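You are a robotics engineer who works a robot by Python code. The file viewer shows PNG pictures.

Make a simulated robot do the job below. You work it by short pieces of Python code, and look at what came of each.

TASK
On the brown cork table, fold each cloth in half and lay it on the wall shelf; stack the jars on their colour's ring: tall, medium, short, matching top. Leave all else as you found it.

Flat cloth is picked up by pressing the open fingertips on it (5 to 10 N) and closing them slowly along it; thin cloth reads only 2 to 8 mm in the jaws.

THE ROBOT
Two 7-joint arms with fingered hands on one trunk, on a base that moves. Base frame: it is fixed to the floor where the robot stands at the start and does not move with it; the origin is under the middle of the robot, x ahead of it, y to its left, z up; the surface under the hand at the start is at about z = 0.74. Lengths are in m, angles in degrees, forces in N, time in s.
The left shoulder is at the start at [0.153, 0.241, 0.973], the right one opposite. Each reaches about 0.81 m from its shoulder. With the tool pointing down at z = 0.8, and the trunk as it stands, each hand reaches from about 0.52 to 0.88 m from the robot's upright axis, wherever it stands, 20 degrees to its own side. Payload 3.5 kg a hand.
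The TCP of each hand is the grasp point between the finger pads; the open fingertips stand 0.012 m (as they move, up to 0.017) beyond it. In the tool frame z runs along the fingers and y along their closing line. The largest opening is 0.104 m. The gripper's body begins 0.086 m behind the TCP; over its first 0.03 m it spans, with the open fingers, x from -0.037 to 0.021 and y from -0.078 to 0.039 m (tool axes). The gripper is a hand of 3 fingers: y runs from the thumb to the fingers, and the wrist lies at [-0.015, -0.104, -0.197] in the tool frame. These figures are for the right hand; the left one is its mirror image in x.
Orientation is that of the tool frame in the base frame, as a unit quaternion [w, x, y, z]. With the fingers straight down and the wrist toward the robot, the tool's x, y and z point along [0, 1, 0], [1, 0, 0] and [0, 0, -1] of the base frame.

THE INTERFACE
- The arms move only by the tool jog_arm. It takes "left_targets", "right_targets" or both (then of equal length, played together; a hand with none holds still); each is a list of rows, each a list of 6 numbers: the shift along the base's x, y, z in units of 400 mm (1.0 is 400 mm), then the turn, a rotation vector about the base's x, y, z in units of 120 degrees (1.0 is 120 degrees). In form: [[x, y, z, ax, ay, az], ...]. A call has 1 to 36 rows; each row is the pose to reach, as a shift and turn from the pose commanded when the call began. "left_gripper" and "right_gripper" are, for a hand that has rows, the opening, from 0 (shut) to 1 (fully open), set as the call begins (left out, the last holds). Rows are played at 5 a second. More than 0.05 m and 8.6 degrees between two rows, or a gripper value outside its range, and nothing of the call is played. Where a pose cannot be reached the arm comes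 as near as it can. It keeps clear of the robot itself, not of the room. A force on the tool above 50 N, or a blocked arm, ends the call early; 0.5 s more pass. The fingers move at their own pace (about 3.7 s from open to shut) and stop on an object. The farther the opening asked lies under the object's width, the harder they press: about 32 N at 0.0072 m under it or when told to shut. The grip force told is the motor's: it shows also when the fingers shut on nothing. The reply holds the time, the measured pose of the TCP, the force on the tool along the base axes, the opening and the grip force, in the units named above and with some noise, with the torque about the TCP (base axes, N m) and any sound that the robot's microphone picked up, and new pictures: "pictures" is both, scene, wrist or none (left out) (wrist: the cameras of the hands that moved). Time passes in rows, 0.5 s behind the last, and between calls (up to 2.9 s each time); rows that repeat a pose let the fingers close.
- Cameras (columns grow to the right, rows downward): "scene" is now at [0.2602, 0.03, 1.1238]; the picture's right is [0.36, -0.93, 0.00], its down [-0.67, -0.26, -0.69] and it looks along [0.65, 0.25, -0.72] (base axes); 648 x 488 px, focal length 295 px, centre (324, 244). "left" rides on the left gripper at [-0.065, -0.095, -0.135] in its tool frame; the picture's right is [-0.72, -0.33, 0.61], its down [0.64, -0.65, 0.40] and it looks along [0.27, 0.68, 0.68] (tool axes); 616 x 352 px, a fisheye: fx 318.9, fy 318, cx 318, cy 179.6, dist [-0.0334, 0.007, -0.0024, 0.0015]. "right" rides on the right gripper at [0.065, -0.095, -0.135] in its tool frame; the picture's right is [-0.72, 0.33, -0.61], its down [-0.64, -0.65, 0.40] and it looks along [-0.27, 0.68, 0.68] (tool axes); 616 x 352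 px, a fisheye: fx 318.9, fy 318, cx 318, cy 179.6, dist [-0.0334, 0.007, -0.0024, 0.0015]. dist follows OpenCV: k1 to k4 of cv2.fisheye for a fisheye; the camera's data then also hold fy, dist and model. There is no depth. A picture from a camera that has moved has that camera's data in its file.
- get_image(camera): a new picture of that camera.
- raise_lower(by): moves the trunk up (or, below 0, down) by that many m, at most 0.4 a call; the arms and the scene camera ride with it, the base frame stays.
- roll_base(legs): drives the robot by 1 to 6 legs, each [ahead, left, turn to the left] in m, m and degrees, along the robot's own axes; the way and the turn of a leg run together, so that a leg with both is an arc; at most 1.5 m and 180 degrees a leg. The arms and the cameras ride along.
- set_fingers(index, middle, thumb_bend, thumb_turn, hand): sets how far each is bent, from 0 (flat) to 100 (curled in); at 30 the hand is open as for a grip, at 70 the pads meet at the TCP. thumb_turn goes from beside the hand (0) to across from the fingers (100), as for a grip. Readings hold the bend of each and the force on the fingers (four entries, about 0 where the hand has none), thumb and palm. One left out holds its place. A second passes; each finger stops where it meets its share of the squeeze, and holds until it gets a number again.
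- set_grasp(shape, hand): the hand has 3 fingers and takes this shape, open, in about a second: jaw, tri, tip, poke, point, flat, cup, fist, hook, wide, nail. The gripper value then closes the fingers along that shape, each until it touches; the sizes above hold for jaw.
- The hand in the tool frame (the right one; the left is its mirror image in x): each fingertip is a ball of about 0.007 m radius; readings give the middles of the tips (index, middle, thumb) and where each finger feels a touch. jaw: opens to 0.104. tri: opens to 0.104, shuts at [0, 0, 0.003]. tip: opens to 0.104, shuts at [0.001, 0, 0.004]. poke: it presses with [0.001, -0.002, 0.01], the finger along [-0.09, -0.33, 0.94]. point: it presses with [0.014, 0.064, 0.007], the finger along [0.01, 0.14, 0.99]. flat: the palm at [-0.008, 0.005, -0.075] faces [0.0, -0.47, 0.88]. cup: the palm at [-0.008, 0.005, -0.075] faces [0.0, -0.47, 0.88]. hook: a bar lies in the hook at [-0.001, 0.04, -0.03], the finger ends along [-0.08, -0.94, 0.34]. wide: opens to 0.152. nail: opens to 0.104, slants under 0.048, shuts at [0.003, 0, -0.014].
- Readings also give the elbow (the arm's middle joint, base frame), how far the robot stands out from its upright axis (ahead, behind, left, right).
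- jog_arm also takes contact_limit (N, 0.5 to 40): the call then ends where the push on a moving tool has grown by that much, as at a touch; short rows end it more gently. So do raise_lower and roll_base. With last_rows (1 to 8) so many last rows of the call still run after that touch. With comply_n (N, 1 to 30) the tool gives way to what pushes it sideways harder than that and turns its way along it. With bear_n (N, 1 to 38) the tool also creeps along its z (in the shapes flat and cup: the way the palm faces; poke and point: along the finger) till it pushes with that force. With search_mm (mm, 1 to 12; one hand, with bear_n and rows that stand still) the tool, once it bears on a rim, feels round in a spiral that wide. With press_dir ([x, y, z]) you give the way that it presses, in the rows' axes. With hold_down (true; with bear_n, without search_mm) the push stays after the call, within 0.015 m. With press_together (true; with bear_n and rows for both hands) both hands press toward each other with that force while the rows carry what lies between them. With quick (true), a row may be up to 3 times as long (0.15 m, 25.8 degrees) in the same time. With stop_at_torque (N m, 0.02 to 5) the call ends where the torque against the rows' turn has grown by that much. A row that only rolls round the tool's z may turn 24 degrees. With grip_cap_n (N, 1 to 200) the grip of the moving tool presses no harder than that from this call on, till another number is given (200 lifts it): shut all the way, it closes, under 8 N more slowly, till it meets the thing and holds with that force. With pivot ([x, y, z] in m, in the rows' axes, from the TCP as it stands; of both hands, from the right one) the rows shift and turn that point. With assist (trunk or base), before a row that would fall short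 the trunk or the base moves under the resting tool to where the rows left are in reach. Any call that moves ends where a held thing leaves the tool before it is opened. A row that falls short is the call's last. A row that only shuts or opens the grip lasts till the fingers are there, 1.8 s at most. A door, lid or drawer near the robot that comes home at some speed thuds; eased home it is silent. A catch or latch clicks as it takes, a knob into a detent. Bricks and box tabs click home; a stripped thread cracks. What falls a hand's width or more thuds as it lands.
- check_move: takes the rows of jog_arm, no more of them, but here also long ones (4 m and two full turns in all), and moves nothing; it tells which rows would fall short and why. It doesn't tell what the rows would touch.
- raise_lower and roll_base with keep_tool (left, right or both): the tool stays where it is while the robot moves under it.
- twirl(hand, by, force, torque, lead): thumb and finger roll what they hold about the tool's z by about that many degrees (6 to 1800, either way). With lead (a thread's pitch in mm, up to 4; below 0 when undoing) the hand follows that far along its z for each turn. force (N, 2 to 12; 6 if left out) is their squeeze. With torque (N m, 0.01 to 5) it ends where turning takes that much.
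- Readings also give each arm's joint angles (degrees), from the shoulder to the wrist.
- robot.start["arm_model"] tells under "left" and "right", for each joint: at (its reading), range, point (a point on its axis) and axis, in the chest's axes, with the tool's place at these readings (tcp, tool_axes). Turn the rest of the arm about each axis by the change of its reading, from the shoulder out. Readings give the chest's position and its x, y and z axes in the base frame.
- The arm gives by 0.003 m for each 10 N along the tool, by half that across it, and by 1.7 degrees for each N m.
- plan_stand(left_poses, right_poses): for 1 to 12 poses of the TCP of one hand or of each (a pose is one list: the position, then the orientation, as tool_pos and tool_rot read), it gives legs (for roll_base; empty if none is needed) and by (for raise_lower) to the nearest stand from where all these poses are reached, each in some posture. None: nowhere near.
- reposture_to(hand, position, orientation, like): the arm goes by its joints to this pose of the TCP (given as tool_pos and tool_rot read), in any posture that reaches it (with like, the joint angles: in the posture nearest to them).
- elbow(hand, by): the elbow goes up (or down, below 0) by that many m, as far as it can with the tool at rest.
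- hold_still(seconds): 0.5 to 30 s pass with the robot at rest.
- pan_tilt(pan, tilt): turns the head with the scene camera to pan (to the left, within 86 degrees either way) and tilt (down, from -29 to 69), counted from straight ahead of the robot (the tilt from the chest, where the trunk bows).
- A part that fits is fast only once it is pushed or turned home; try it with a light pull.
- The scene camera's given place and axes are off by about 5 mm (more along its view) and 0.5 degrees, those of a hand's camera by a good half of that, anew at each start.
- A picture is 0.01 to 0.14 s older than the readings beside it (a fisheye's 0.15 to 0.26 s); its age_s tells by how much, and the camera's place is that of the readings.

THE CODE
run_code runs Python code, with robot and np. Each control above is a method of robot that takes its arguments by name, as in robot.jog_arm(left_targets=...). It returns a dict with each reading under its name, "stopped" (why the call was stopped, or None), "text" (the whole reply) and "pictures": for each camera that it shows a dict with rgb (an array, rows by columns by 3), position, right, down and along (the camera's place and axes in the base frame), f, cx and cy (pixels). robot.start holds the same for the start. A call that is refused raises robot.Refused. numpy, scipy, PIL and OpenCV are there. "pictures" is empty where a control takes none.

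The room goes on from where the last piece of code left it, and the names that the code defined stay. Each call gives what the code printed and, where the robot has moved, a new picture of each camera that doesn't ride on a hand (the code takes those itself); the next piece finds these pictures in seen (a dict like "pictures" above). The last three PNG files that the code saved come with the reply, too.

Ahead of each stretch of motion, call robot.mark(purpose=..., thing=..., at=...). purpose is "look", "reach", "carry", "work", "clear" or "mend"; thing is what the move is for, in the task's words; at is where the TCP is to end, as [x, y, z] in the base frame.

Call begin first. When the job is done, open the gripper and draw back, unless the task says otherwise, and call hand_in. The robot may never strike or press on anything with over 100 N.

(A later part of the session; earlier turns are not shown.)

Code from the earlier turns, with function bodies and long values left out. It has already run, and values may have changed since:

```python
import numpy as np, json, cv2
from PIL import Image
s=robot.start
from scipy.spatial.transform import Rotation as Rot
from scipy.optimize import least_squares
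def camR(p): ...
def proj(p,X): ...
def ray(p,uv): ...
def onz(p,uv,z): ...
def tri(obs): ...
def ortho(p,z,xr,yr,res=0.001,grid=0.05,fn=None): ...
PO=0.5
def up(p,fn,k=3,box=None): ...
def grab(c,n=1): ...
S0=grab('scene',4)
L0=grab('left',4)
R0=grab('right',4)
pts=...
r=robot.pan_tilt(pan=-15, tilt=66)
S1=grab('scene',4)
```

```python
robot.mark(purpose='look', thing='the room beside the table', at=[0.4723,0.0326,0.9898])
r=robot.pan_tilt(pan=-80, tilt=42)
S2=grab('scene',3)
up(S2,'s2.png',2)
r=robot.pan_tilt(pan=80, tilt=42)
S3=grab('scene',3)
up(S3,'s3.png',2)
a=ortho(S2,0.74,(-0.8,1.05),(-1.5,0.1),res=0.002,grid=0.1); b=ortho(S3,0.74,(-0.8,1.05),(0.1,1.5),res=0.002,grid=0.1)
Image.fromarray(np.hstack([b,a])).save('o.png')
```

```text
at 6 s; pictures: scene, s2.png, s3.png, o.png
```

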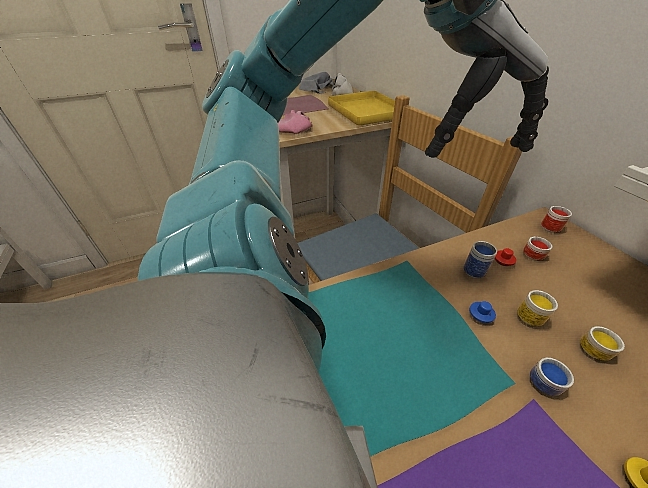

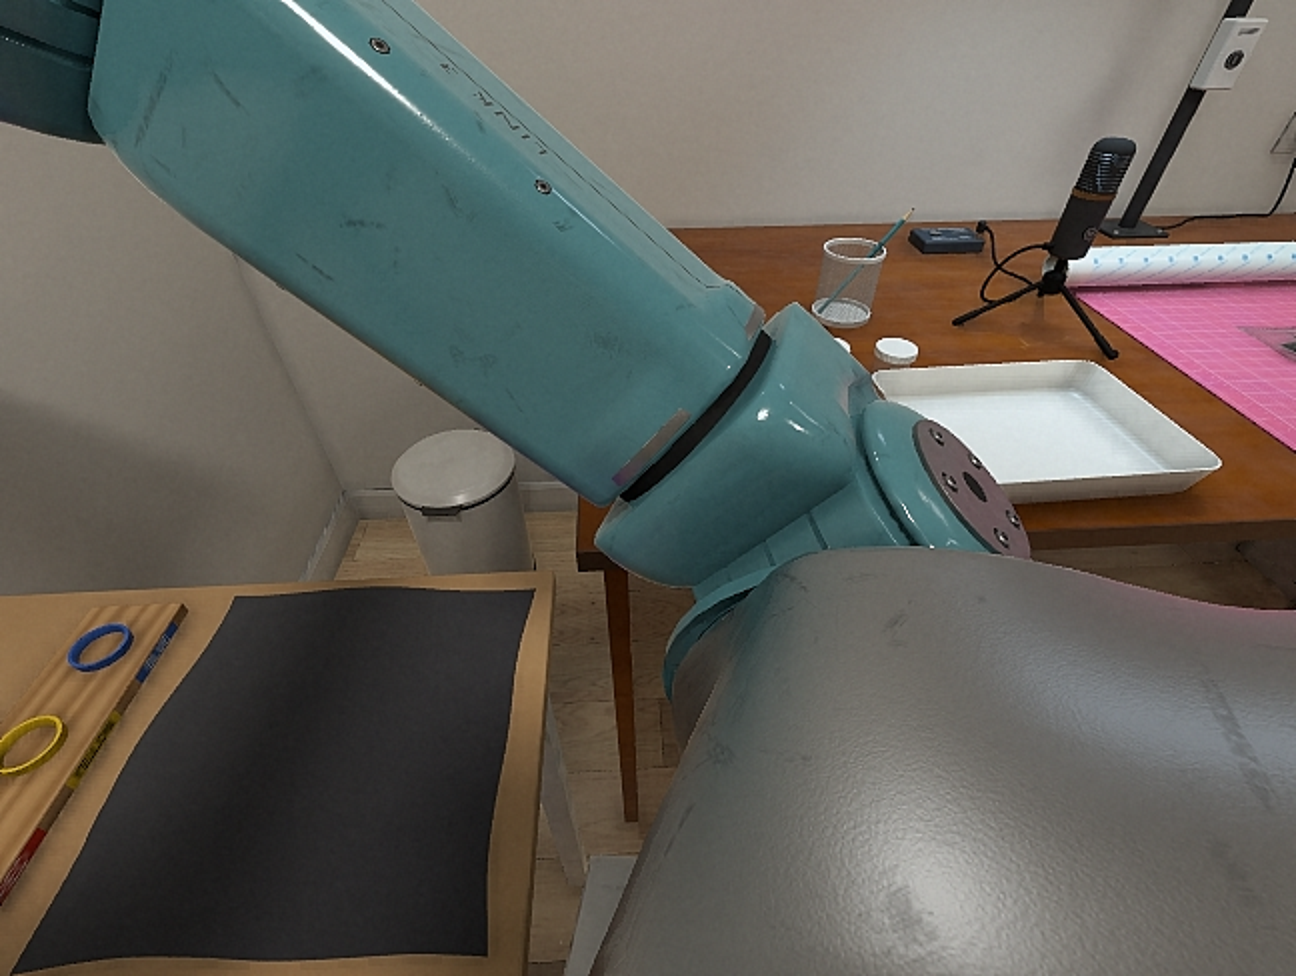

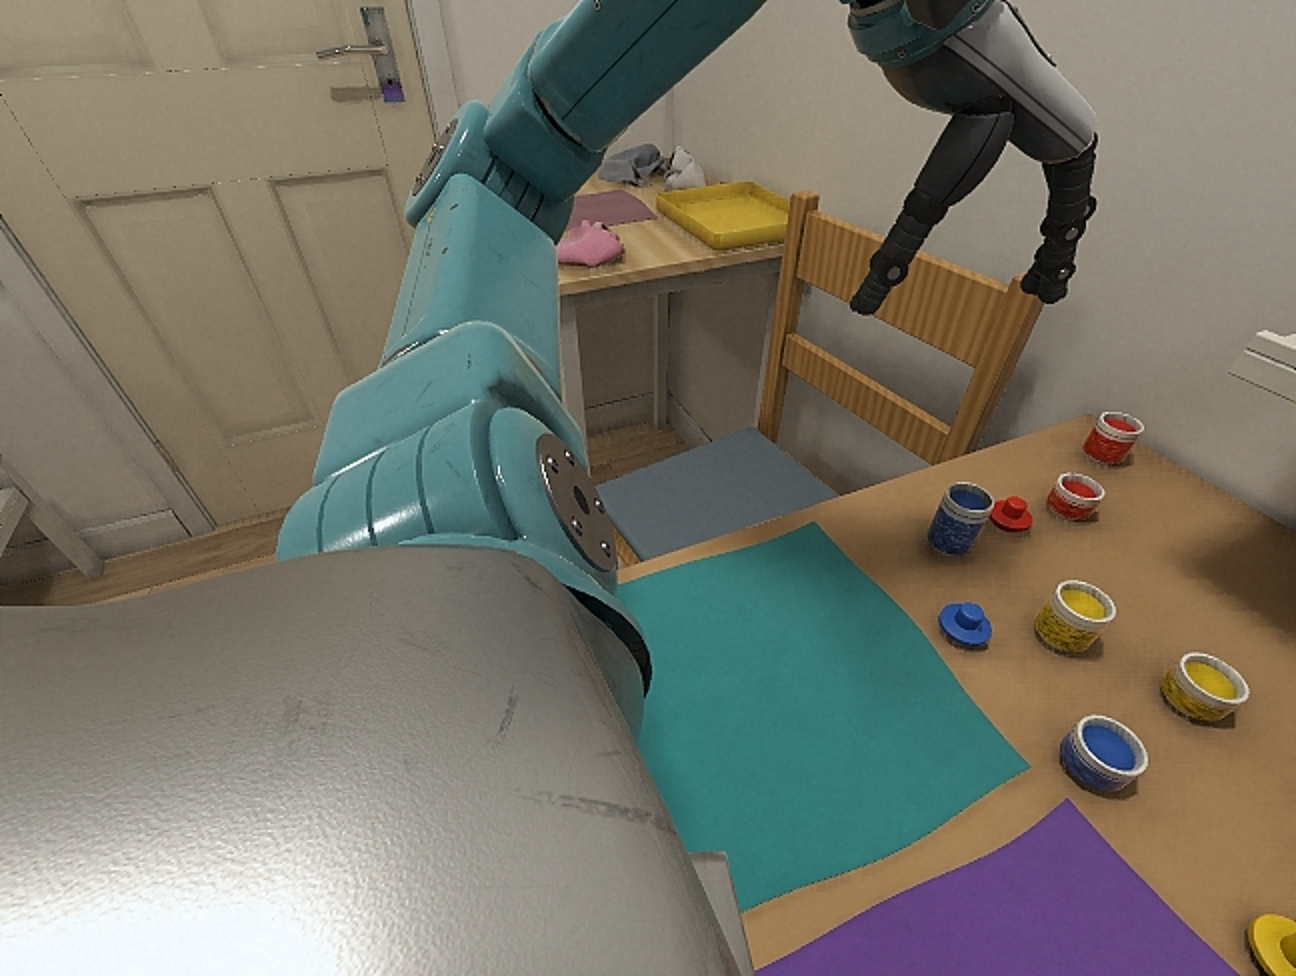

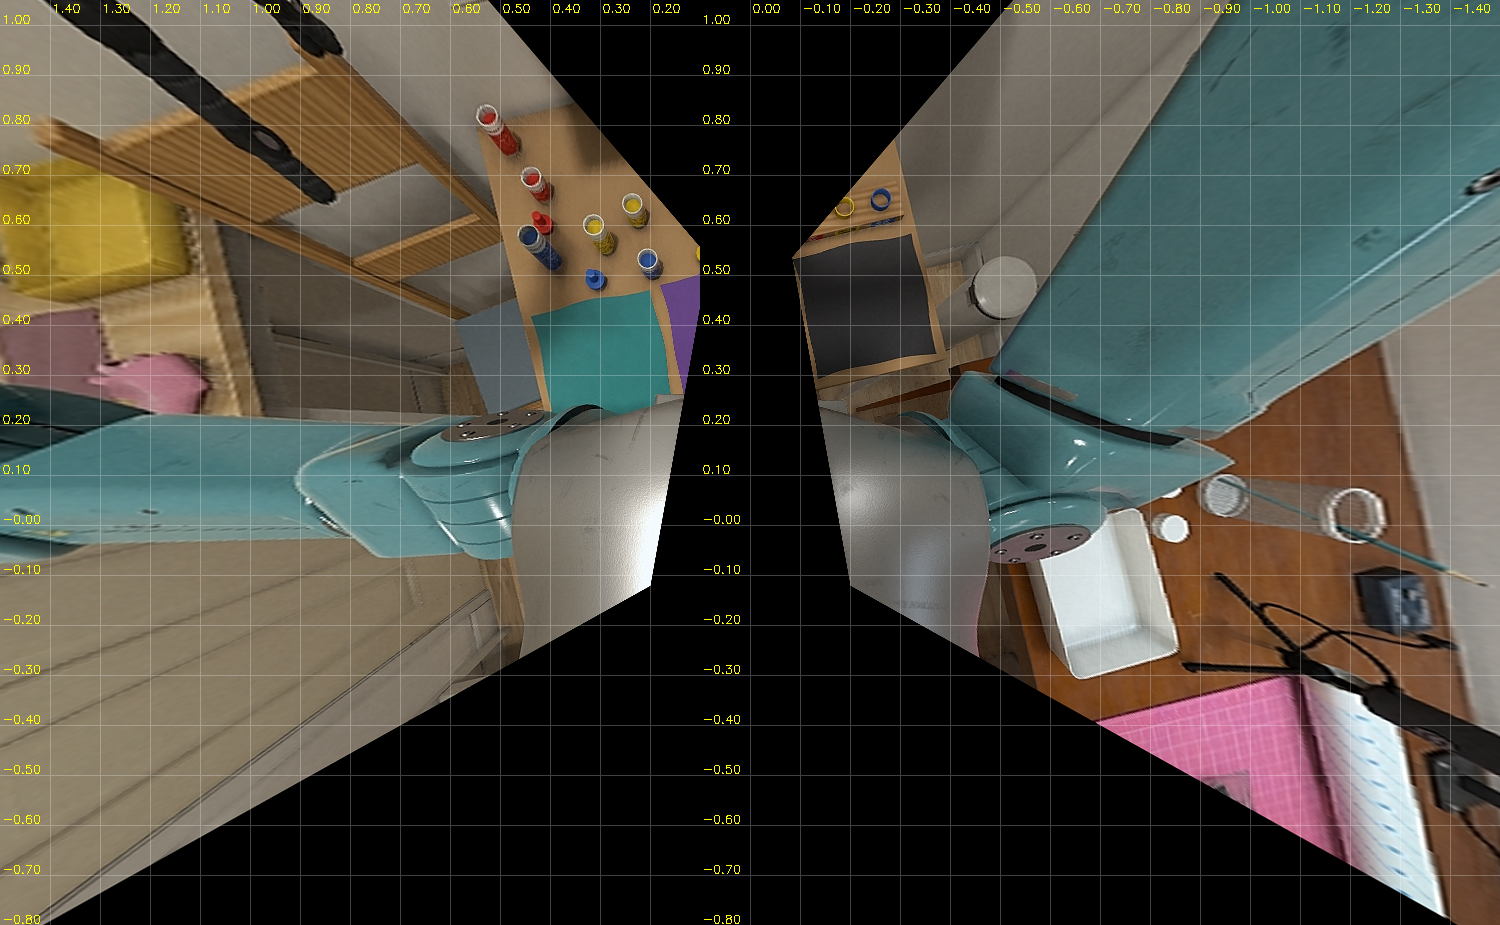

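```python
AM=robot.start['arm_model']
def rotm(a,t):
    a=a/np.linalg.norm(a); K=np.array([[0,-a[2],a[1]],[a[2],0,-a[0]],[-a[1],a[0],0]])
    return np.eye(3)+np.sin(t)*K+(1-np.cos(t))*K@K
MD={h:dict(at=np.array(AM[h]['at']),rng=np.array(AM[h]['range']),pt=np.array(AM[h]['point']),ax=np.array(AM[h]['axis'])/np.linalg.norm(AM[h]['axis'],axis=1,keepdims=True),tcp=np.array(AM[h]['tcp']),R=np.array(AM[h]['tool_axes']).T) for h in ('left','right')}
def fk(h,q,full=False):
    m=MD[h]; R=np.eye(3); t=np.zeros(3); P=[];A=[]
    for i in range(7):
        P.append(R@m['pt'][i]+t); A.append(R@m['ax'][i])
        Ri=rotm(m['ax'][i],np.radians(q[i]-m['at'][i])); ti=m['pt'][i]-Ri@m['pt'][i]
        t=R@ti+t; R=R@Ri
    p=R@m['tcp']+t; Rt=R@m['R']
    return (p,Rt,np.array(P),np.array(A)) if full else (p,Rt)
def ik(h,p,R,q0,iters=80,margin=3,pull=0.0):
    m=MD[h]; q=np.array(q0,float); lo=m['rng'][:,0]+margin; hi=m['rng'][:,1]-margin; mid=(lo+hi)/2; half=(hi-lo)/2
    for it in range(iters):
        pp,RR,P,A=fk(h,q,True)
        e=np.r_[p-pp,0.3*Rot.from_matrix(R@RR.T).as_rotvec()]
        if np.linalg.norm(e)<2e-4 and (pull==0 or it>25): break
        J=np.vstack([np.cross(A,pp-P).T,0.3*A.T])
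        free=np.ones(7,bool)
        for _ in range(3):
            Jf=J*free; Ji=Jf.T@np.linalg.inv(Jf@Jf.T+1e-4*np.eye(6))
            dq=Ji@e
            if pull and it<22: dq+=(np.eye(7)-Ji@Jf)@(-pull*((q-mid)/half)**5*free)
            dq=np.degrees(dq); bad=((q<=lo)&(dq<0))|((q>=hi)&(dq>0))
            if not (bad&free).any(): break
            free&=~bad
        dq*=min(1,20/max(abs(dq).max(),1e-9))
        q=np.clip(q+dq,lo,hi)
    return q,np.linalg.norm(e)
TH=np.radians(13.3)
RT=np.array([[np.cos(TH),-np.sin(TH),0],[np.sin(TH),np.cos(TH),0],[0,0,1]])
def B(u,v=None,z=None):
    a=np.array(u if v is None else [u,v,z],float); return a@RT.T
def T(p): return np.asarray(p,float)@RT
RDOWN=np.array([[0,1,0],[1,0,0],[0,0,-1.]])
def Rtool(yaw=0,pitch=0,roll=0):
    # yaw about z in the table frame; pitch>0: fingers lean away from the robot; roll about the horizontal closing line
    return RT@Rot.from_euler('z',yaw,degrees=True).as_matrix()@Rot.from_euler('x',roll,degrees=True).as_matrix()@Rot.from_euler('y',-pitch,degrees=True).as_matrix()@RDOWN
def quat(R):
    x,y,z,w=Rot.from_matrix(R).as_quat(); return [w,x,y,z]
def qR(q): return Rot.from_quat([q[1],q[2],q[3],q[0]]).as_matrix()
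def pose(p,R): return [float(x) for x in list(p)+quat(R)]
for name,vc in (('teal',0.205),('purple',-0.055),('black',-0.315)):
    for z in (0.745,):
        r=robot.plan_stand(left_poses=[pose(B(0.38,vc+0.095,z),Rtool()),pose(B(0.38,vc+0.095,1.0),Rtool())],right_poses=[pose(B(0.38,vc-0.095,z),Rtool()),pose(B(0.38,vc-0.095,1.0),Rtool())])
        print(name,r['text'])
        vs=vc-0.13
        r=robot.plan_stand(left_poses=[pose(B(0.38,vc+0.095,z),Rtool()),pose(B(0.86,vs+0.095,0.96),Rtool())],right_poses=[pose(B(0.38,vc-0.095,z),Rtool()),pose(B(0.86,vs-0.095,0.96),Rtool())])
        print(name,'+shelf',r['text'])
# reach map in chest frame, upright chest
import time
t0=time.time()
def chestR(pitch): return Rot.from_euler('y',pitch,degrees=True).as_matrix()
rs=np.random.RandomState(0)
for pitch in (22,0):
  Rc=chestR(pitch)
  for y in (0.1,):
    print('pitch',pitch,'y',y,' x:',np.arange(0.1,0.81,0.05))
    for dz in (0.1,0,-0.1,-0.235,-0.3,-0.4,-0.5,-0.6):
        row=''
        for x in np.arange(0.1,0.81,0.05):
            best=None
            for k in range(4):
                q0=MD['left']['at'] if k==0 else rs.uniform(*MD['left']['rng'].T)
                q,e=ik('left',Rc.T@np.array([x,y,dz]),Rc.T@RDOWN,q0,iters=40)
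                if e<1e-3: best=q;break
            row+=' # ' if best is not None else ' . '
        print('%6.2f'%dz,row)
print(time.time()-t0)
```

```text
teal legs: [[-0.075, 0.0, 0.0]]
by: 0.1
teal +shelf legs: None
by: None
purple legs: [[-0.075, 0.0, 0.0]]
by: 0.1
purple +shelf legs: None
by: None
black legs: [[0.0, -0.075, 0.0]]
by: 0.2
black +shelf legs: None
by: None
pitch 22 y 0.1  x: [0.1  0.15 0.2  0.25 0.3  0.35 0.4  0.45 0.5  0.55 0.6  0.65 0.7  0.75 0.8 ]
  0.10  .  .  .  #  .  #  .  #  #  .  .  .  .  .  . 
  0.00  .  .  #  #  #  .  .  .  #  .  #  #  .  .  . 
 -0.10  .  .  .  .  .  #  .  #  #  #  .  #  .  .  . 
 -0.23  .  .  .  .  .  .  #  .  .  #  #  #  .  .  . 
 -0.30  .  .  .  .  .  #  .  .  #  #  #  #  .  .  . 
 -0.40  .  .  .  #  #  #  #  #  #  .  #  #  .  .  . 
 -0.50  #  #  #  #  #  #  #  .  .  #  #  .  .  .  . 
 -0.60  #  #  #  #  #  #  #  #  #  .  .  .  .  .  . 
pitch 0 y 0.1  x: [0.1  0.15 0.2  0.25 0.3  0.35 0.4  0.45 0.5  0.55 0.6  0.65 0.7  0.75 0.8 ]
  0.10  #  #  #  #  #  #  #  .  .  #  #  .  .  .  . 
  0.00  .  .  .  #  #  #  #  #  .  #  .  .  .  .  . 
 -0.10  .  .  .  .  .  #  .  #  #  #  #  #  .  .  . 
 -0.23  .  .  .  .  .  #  #  #  .  #  #  #  .  .  . 
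 -0.30  .  .  .  .  .  #  .  #  .  #  #  .  .  .  . 
 -0.40  .  .  #  #  #  #  #  #  #  #  #  #  .  .  . 
 -0.50  #  #  #  #  #  #  #  #  #  #  #  .  .  .  . 
 -0.60  #  #  #  #  #  #  #  #  #  .  .  .  .  .  . 
7.427699089050293
at 6 s; pictures: scene
```

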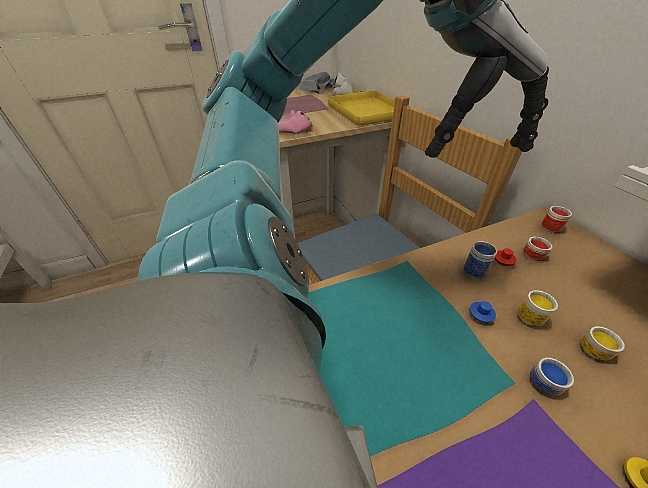

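```python
robot.mark(purpose='look', thing='the wall shelf', at=[0.4723,0.0326,0.9898])
r=robot.pan_tilt(pan=-12, tilt=38)
S4=grab('scene',4)
up(S4,'s4.png',3)
def onu(p,uv,u):
    d=T(ray(p,uv)); o=T(p['position']); t=(u-o[0])/d[...,0]
    return o+d*t[...,None]
print(onu(S0,np.array([[952,457],[1740,505],[778,207],[1900,243]])/3,0.933))
print(onu(S0,np.array([[652,306],[1900,378],[664,364],[1900,432]])/3,0.713))
```

```text
[[ 0.933   0.0795  0.7501]
 [ 0.933  -0.5334  0.756 ]
 [ 0.933   0.2004  0.9327]
 [ 0.933  -0.519   0.9398]]
[[ 0.713   0.2006  0.9463]
 [ 0.713  -0.3974  0.9449]
 [ 0.713   0.2021  0.9157]
 [ 0.713  -0.4148  0.9197]]
at 8 s; pictures: scene, s4.png
```

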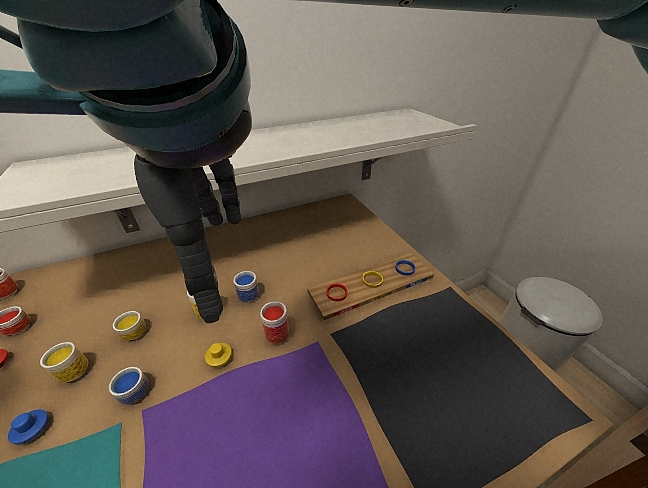

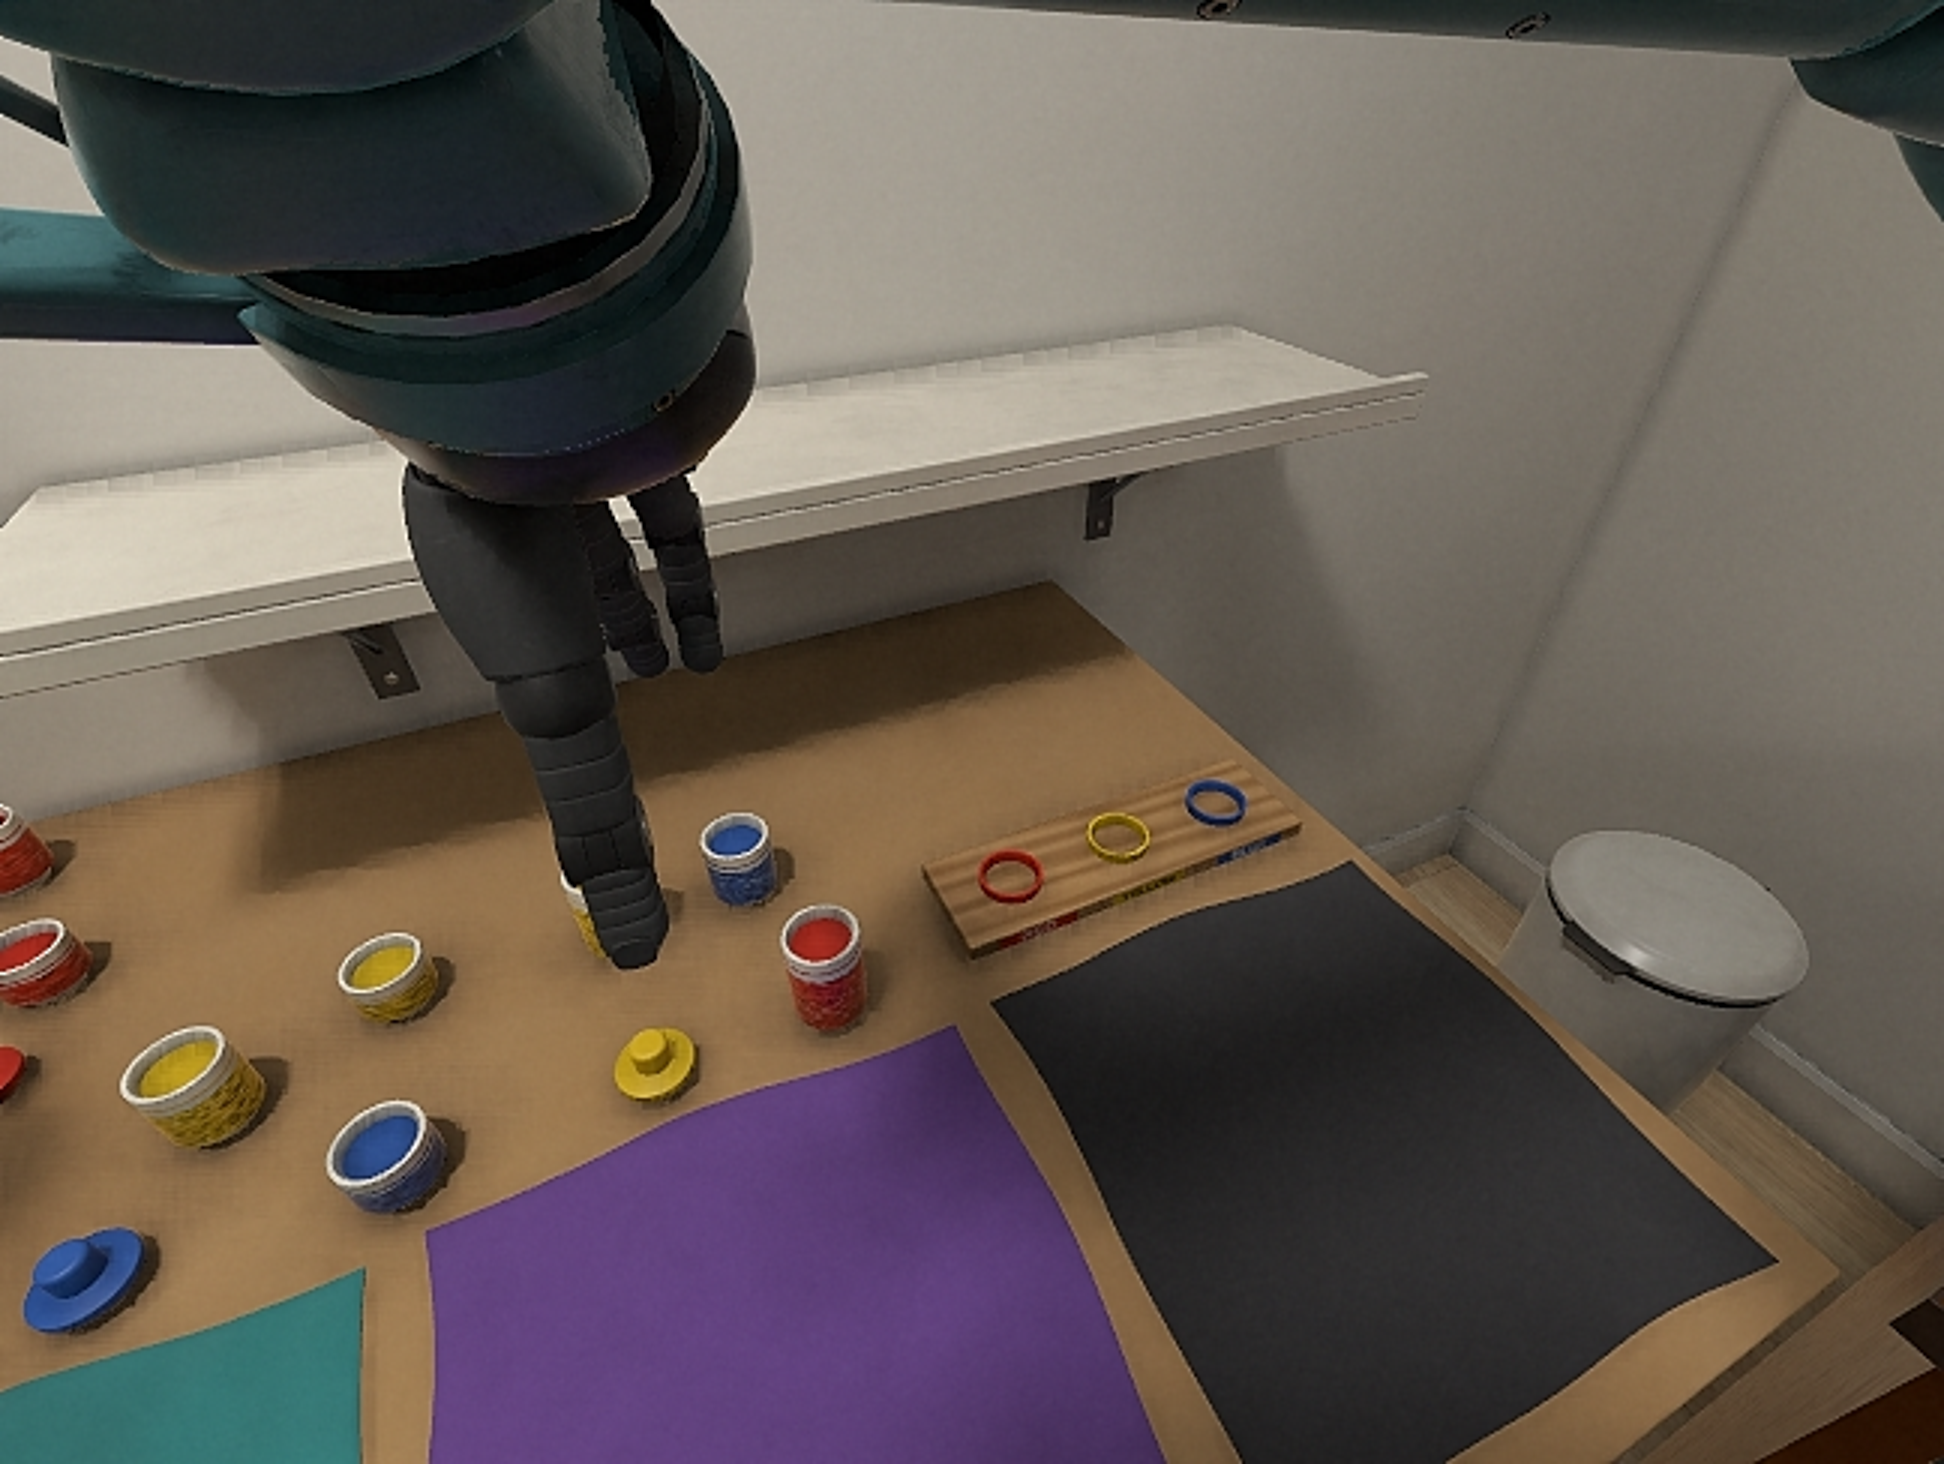

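```python
S0['cam']=S1['cam']=S2['cam']=S3['cam']=S4['cam']='scene'; L0['cam']='left'; R0['cam']='right'
OB=[]
def add(p,k,**kw):
    for n,uv in kw.items(): OB.append((p,n,np.array(uv,float)/k))
add(S0,3,tealFL=(384,840),tealFR=(817,895),purFL=(861,892),purFR=(1354,957),blkFL=(1398,954),shWL=(778,207),lipL=(652,305),tabFR=(1647,541),
    Btall=(555,662),Ymed=(745,687),Yshort=(887,673),Ytall=(1076,666),Bshort=(853,808),Rtall=(1260,808),Rshort=(673,564),Rmed=(664,467),Rring=(1472,840),Yring=(1626,854),Bring=(1780,871))
add(S1,2.5,tealFR=(322,615),tealNR=(444,1100),purFL=(360,590),purFR=(764,422),purNR=(981,789),purNL=(494,1059),blkFL=(793,402),blkFR=(1117,266),blkNR=(1386,553),blkNL=(1017,757),tabNR=(1424,560),
    Ymed=(99,477),Yshort=(247,389),Bshort=(297,526),Rtall=(637,342),Bmed=(546,260),Rring=(806,289),Yring=(905,249),Bring=(998,212))
add(S2,2,blkFR=(235,597),blkNR=(534,590),blkNL=(487,955),tabNR=(553,573))
add(S3,2,tealFL=(813,521),tealFR=(1030,766),purFL=(1067,798),Btall=(969,494),Ymed=(1085,601),Yshort=(1212,677),Bshort=(1109,745),Rshort=(1079,486),Rmed=(1121,423))
add(S4,3,tealFR=(365,1268),purFL=(426,1232),purFR=(955,1025),blkFL=(991,1001),blkFR=(1351,861),blkNR=(1779,1261),tabFR=(1051,581),tabNR=(1840,1275),shWL=(36,489),shWR=(1237,325),lipR=(1426,375),
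    Ymed=(175,1064),Yshort=(381,963),Bshort=(378,1141),Rtall=(821,934),Bmed=(735,835),Rring=(1011,873),Yring=(1118,834),Bring=(1216,800))
add(L0,2,tealFL=(842,657),tealFR=(1094,346),purFL=(1106,314),purFR=(1219,77),shWL=(500,110),Btall=(790,458),Ymed=(900,318),Yshort=(925,221),Ytall=(1003,88),Bshort=(1055,277),Rtall=(1157,44),Rshort=(701,351),Bmed=(1036,42))
add(R0,2,tealFR=(159,402),purFL=(194,413),purFR=(533,582),Btall=(52,108),Ymed=(169,187),Yshort=(283,216),Ytall=(431,288),Bshort=(207,342),Rtall=(515,481),Rshort=(180,41),Bmed=(517,343),blkFR=(790,661))
CAL={'scene':np.zeros(6),'left':np.zeros(6),'right':np.zeros(6)}
def cc(p,cal=None):
    c=(cal or CAL)[p['cam']]; R=camR(p); U,_,Vt=np.linalg.svd(R); R=U@Vt
    R2=Rot.from_rotvec(c[:3]).as_matrix()@R
    q=dict(p); q['position']=p['position']+c[3:]@R; q['right'],q['down'],q['along']=R2
    return q
names=sorted({n for _,n,_ in OB})
ontab=[n for n in names if n[:3] in('tea','pur','blk','tab')]
def init(n):
    o=[(p,uv) for p,m,uv in OB if m==n]
    z=0.74 if n in ontab else 0.94 if n[:2] in('sh','li') else 0.77
    return onz(*o[0],z)
x0=np.r_[np.zeros(18),0.74,np.concatenate([init(n) for n in names])]
def res(x):
    cal={'scene':x[:6],'left':x[6:12],'right':x[12:18]}; P=dict(zip(names,x[19:].reshape(-1,3))); r=[]; cs={}
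    for p,n,uv in OB:
        if id(p) not in cs: cs[id(p)]=cc(p,cal)
        r+=list((proj(cs[id(p)],P[n])-uv)/0.5)
    r+=list(x[:3]/0.007)+list(x[3:6]/0.005)+list(x[6:9]/0.004)+list(x[9:12]/0.0025)+list(x[12:15]/0.004)+list(x[15:18]/0.0025)
    for n in ontab: r.append((P[n][2]-x[18]-(0 if n[:3]=='tab' else 0.001))/0.0005)
    r+=[(P['shWR'][2]-P['shWL'][2])/0.0005,(P['lipR'][2]-P['lipL'][2])/0.0005,(P['Rring'][2]-P['Yring'][2])/0.0002,(P['Rring'][2]-P['Bring'][2])/0.0002]
    r+=[(T(P['lipL'])[1]-T(P['shWL'])[1])/0.002]
    return np.array(r)
sol=least_squares(res,x0,loss='soft_l1')
x=sol.x; print(np.sqrt(np.mean(sol.fun**2)))
CAL={'scene':x[:6],'left':x[6:12],'right':x[12:18]}
for k,v in CAL.items(): print(k,np.degrees(v[:3]),v[3:]*1000)
print('table z',x[18])
P0=dict(zip(names,x[19:].reshape(-1,3)))
for n in names: print(n,P0[n],T(P0[n]))
for a,b in (('shWL','shWR'),('lipL','lipR'),('Rring','Bring')):
    d=P0[a]-P0[b]; print(a,np.degrees(np.arctan2(-d[0],d[1])),np.linalg.norm(d))
d=P0['tabFR']-P0['tabNR']; print(np.degrees(np.arctan2(d[1],d[0])),np.linalg.norm(d))
```

```text
0.6916030214702542
scene [-0.1891  0.3686 -0.118 ] [-1.8654 -5.8194 -8.8686]
left [-0.124  -0.0248 -0.4604] [-2.7474  4.3945 -3.3979]
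right [-0.0277  0.1086  0.0128] [-0.3326  0.8709 -0.8121]
table z 0.7396783854051243
Bmed [0.6567 0.0462 0.7834] [ 0.6497 -0.1061  0.7834]
Bring [ 0.655  -0.2568  0.7562] [ 0.5783 -0.4006  0.7562]
Bshort [0.5116 0.2005 0.7693] [0.544  0.0774 0.7693]
Btall [0.5272 0.4003 0.7973] [0.6052 0.2682 0.7973]
Rmed [0.7591 0.4894 0.7825] [0.8513 0.3017 0.7825]
Rring [ 0.6199 -0.1102  0.7562] [ 0.578  -0.2498  0.7562]
Rshort [0.6629 0.4196 0.7708] [0.7417 0.2558 0.7708]
Rtall [0.561  0.0018 0.7991] [ 0.5464 -0.1273  0.7991]
Ymed [0.5603 0.2941 0.7836] [0.6129 0.1573 0.7836]
Yring [ 0.6382 -0.1841  0.7562] [ 0.5788 -0.326   0.7562]
Yshort [0.6154 0.2299 0.769 ] [0.6518 0.0822 0.769 ]
Ytall [0.6311 0.1157 0.7988] [ 0.6408 -0.0325  0.7988]
blkFL [ 0.5457 -0.0816  0.7407] [ 0.5123 -0.2049  0.7407]
blkFR [ 0.6009 -0.3258  0.7407] [ 0.5098 -0.4553  0.7407]
blkNL [ 0.2992 -0.1342  0.7407] [ 0.2603 -0.1995  0.7407]
blkNR [ 0.3528 -0.3773  0.7408] [ 0.2566 -0.4484  0.7408]
lipL [0.6391 0.358  0.9622] [0.7043 0.2014 0.9622]
lipR [ 0.8314 -0.4563  0.9622] [ 0.7041 -0.6353  0.9622]
purFL [0.4818 0.1835 0.7409] [0.5111 0.0678 0.7409]
purFR [ 0.5358 -0.0605  0.7405] [ 0.5075 -0.1821  0.7405]
purNL [0.2349 0.1316 0.7407] [0.2589 0.074  0.7407]
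purNR [ 0.2887 -0.1113  0.7407] [ 0.2553 -0.1747  0.7407]
shWL [0.845  0.4067 0.9505] [0.9159 0.2014 0.9505]
shWR [ 1.0372 -0.4127  0.9505] [ 0.9145 -0.6402  0.9505]
tabFR [ 0.9964 -0.2431  0.7397] [ 0.9137 -0.4658  0.7397]
tabNR [ 0.3434 -0.3977  0.7397] [ 0.2427 -0.466   0.7397]
tealFL [0.4175 0.4491 0.7405] [0.5096 0.341  0.7405]
tealFR [0.4717 0.2051 0.7406] [0.5063 0.0911 0.7406]
tealNR [0.2253 0.1534 0.7407] [0.2545 0.0975 0.7407]
shWL 13.199621347961198 0.8416017470717206
lipL 13.285125196684385 0.8366458659084526
Rring 13.43788385759218 0.15074073332070176
13.317522775314607 0.6710128623441522
at 8 s; pictures: none, as the robot has not moved
```

```python
c0,c1,c2,c3,c4=[cc(p) for p in (S0,S1,S2,S3,S4)]
print('desk leg foot',T(onz(c2,np.array((631,820))/2,0)),T(onz(c1,np.array((1096,812))/2.5,0)))
print('table leg foot',T(onz(c2,np.array((578,882))/2,0)))
X,e=tri([(c2,np.array((578,570))/2),(c1,np.array((1452,592))/2.5)]);print('desk corner low',T(X),e)
for z in (0.70,0.74,0.76):
    print(z,T(onz(c2,np.array([(578,497),(1040,530),(1296,520),(1221,465),(1110,145)])/2,z)))
print('chair seat',T(onz(c0,np.array([(233,759),(0,1112),(130,1112)])/3,0.45)))
print('chair post',*[T(a) if i==0 else a for i,a in enumerate(tri([(c0,np.array((428,338))/3),(c3,np.array((1030,283))/2)]))])
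st=robot.hold_still if False else None
def rows_from(cur,targets):
    p0,R0_=cur; out=[]
    for p,R in targets:
        out.append(list((np.asarray(p)-p0)/0.4)+list(np.degrees(Rot.from_matrix(R@R0_.T).as_rotvec())/120))
    return [[float(a) for a in r] for r in out]
CMD={h:(np.array(robot.start[h+'_tool_pos']),qR(robot.start[h+'_tool_rot'])) for h in('left','right')}
for p in ([0.70,0.24,1.3],[0.76,0.24,1.3],[0.80,0.24,1.2],[0.80,0.24,1.1],[0.76,0.24,1.15],[0.9,0.24,0.8],[0.95,0.24,0.75],[0.74,0.24,1.6],[0.68,0.24,1.6]):
    r=robot.check_move(left_targets=rows_from(CMD['left'],[(p,RDOWN)]))
    print(p,r['text'])
up(S1,'a.png',7,(130,160,400,430))
```

```text
desk leg foot [ 0.1913 -0.5157  0.    ] [ 0.1907 -0.5145  0.    ]
table leg foot [ 0.2823 -0.4258  0.    ]
desk corner low [ 0.222  -0.4795  0.7255] [array([0.4, 0.4]), array([ 0.1, -0.7])]
0.7 [[ 0.2294 -0.6072  0.7   ]
 [-0.2488 -0.5284  0.7   ]
 [-0.5228 -0.5269  0.7   ]
 [-0.5147 -0.6179  0.7   ]
 [-1.387  -2.1499  0.7   ]]
0.74 [[ 0.2244 -0.5634  0.74  ]
 [-0.2103 -0.4918  0.74  ]
 [-0.4593 -0.4904  0.74  ]
 [-0.452  -0.5731  0.74  ]
 [-1.245  -1.9658  0.74  ]]
0.76 [[ 0.222  -0.5415  0.76  ]
 [-0.191  -0.4735  0.76  ]
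 [-0.4276 -0.4722  0.76  ]
 [-0.4206 -0.5507  0.76  ]
 [-1.174  -1.8738  0.76  ]]
chair seat [[0.7715 0.8354 0.45  ]
 [0.4136 0.7494 0.45  ]
 [0.4274 0.6501 0.45  ]]
chair post [0.8533 0.4593 0.8717] [array([0.3, 0.8]), array([ 0.4, -0.8])]
[0.7, 0.24, 1.3] left hand would fall short: row 1 (row 1: joint 2 at its end (1 is at the shoulder); short by 0.16 m and 0.0 degrees; the last pose is in reach with the trunk moved by 0.35 m; with assist the robot looks for a place from which the rows are in reach)
left fingertips at the last pose, as now bent (base frame): [[0.758, 0.234, 1.297], [0.759, 0.251, 1.296], [0.641, 0.24, 1.298]]
[0.76, 0.24, 1.3] left hand would fall short: row 1 (row 1: joint 2 at its end (1 is at the shoulder); short by 0.197 m and 0.0 degrees; no clear posture reaches the last pose from here; it does with the base 0.2 m ahead and 0.0 to the left and the trunk moved by 0.15; with assist the robot looks for a place from which the rows are in reach)
left fingertips at the last pose, as now bent (base frame): [[0.818, 0.234, 1.297], [0.819, 0.251, 1.296], [0.701, 0.24, 1.298]]
[0.8, 0.24, 1.2] left hand would fall short: row 1 (row 1: joint 2 at its end (1 is at the shoulder); short by 0.165 m and 0.0 degrees; no clear posture reaches the last pose from here; it does with the base 0.2 m ahead and 0.0 to the left and the trunk moved by 0.15; with assist the robot looks for a place from which the rows are in reach)
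left fingertips at the last pose, as now bent (base frame): [[0.858, 0.234, 1.197], [0.859, 0.251, 1.196], [0.741, 0.24, 1.198]]
[0.8, 0.24, 1.1] left hand would fall short: row 1 (row 1: joint 2 at its end (1 is at the shoulder); short by 0.11 m and 0.0 degrees; no clear posture reaches the last pose from here; it does with the base 0.1 m ahead and 0.0 to the left and the trunk moved by 0.15; it does with the tool turned by [0.0, -30.0, 0.0] degrees about the base axes; with assist the robot looks for a place from which the rows are in reach)
left fingertips at the last pose, as now bent (base frame): [[0.858, 0.234, 1.097], [0.859, 0.251, 1.096], [0.741, 0.24, 1.098]]
[0.76, 0.24, 1.15] left hand would fall short: row 1 (row 1: joint 2 at its end (1 is at the shoulder); short by 0.105 m and 0.0 degrees; no clear posture reaches the last pose from here; it does with the base 0.1 m ahead and 0.0 to the left and the trunk moved by 0.15; it does with the tool turned by [0.0, -30.0, 0.0] degrees about the base axes; with assist the robot looks for a place from which the rows are in reach)
left fingertips at the last pose, as now bent (base frame): [[0.818, 0.234, 1.147], [0.819, 0.251, 1.146], [0.701, 0.24, 1.148]]
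[0.9, 0.24, 0.8] left hand would fall short: row 1 (row 1: joint 2 at its end (1 is at the shoulder); short by 0.13 m and 0.0 degrees; no clear posture reaches the last pose from here; it does with the base 0.2 m ahead and 0.0 to the left; with assist the robot looks for a place from which the rows are in reach)
left fingertips at the last pose, as now bent (base frame): [[0.958, 0.234, 0.797], [0.959, 0.251, 0.796], [0.841, 0.24, 0.798]]
[0.95, 0.24, 0.75] left hand would fall short: row 1 (row 1: joint 2 at its end (1 is at the shoulder); short by 0.182 m and 0.0 degrees; no clear posture reaches the last pose from here; it does with the base 0.2 m ahead and 0.0 to the left; with assist the robot looks for a place from which the rows are in reach)
left fingertips at the last pose, as now bent (base frame): [[1.008, 0.234, 0.747], [1.009, 0.251, 0.746], [0.891, 0.24, 0.748]]
[0.74, 0.24, 1.6] left hand would fall short: row 1 (row 1: joint 2 at its end (1 is at the shoulder); short by 0.422 m and 0.0 degrees; no clear posture reaches the last pose from here; with assist the robot looks for a place from which the rows are in reach)
left fingertips at the last pose, as now bent (base frame): [[0.798, 0.234, 1.597], [0.799, 0.251, 1.596], [0.681, 0.24, 1.598]]
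[0.68, 0.24, 1.6] left hand would fall short: row 1 (row 1: joint 2 at its end (1 is at the shoulder); short by 0.395 m and 0.0 degrees; the last pose is in reach with the trunk moved by 0.65 m; with assist the robot looks for a place from which the rows are in reach)
left fingertips at the last pose, as now bent (base frame): [[0.738, 0.234, 1.597], [0.739, 0.251, 1.596], [0.621, 0.24, 1.598]]
at 8 s; pictures: scene, a.png
```

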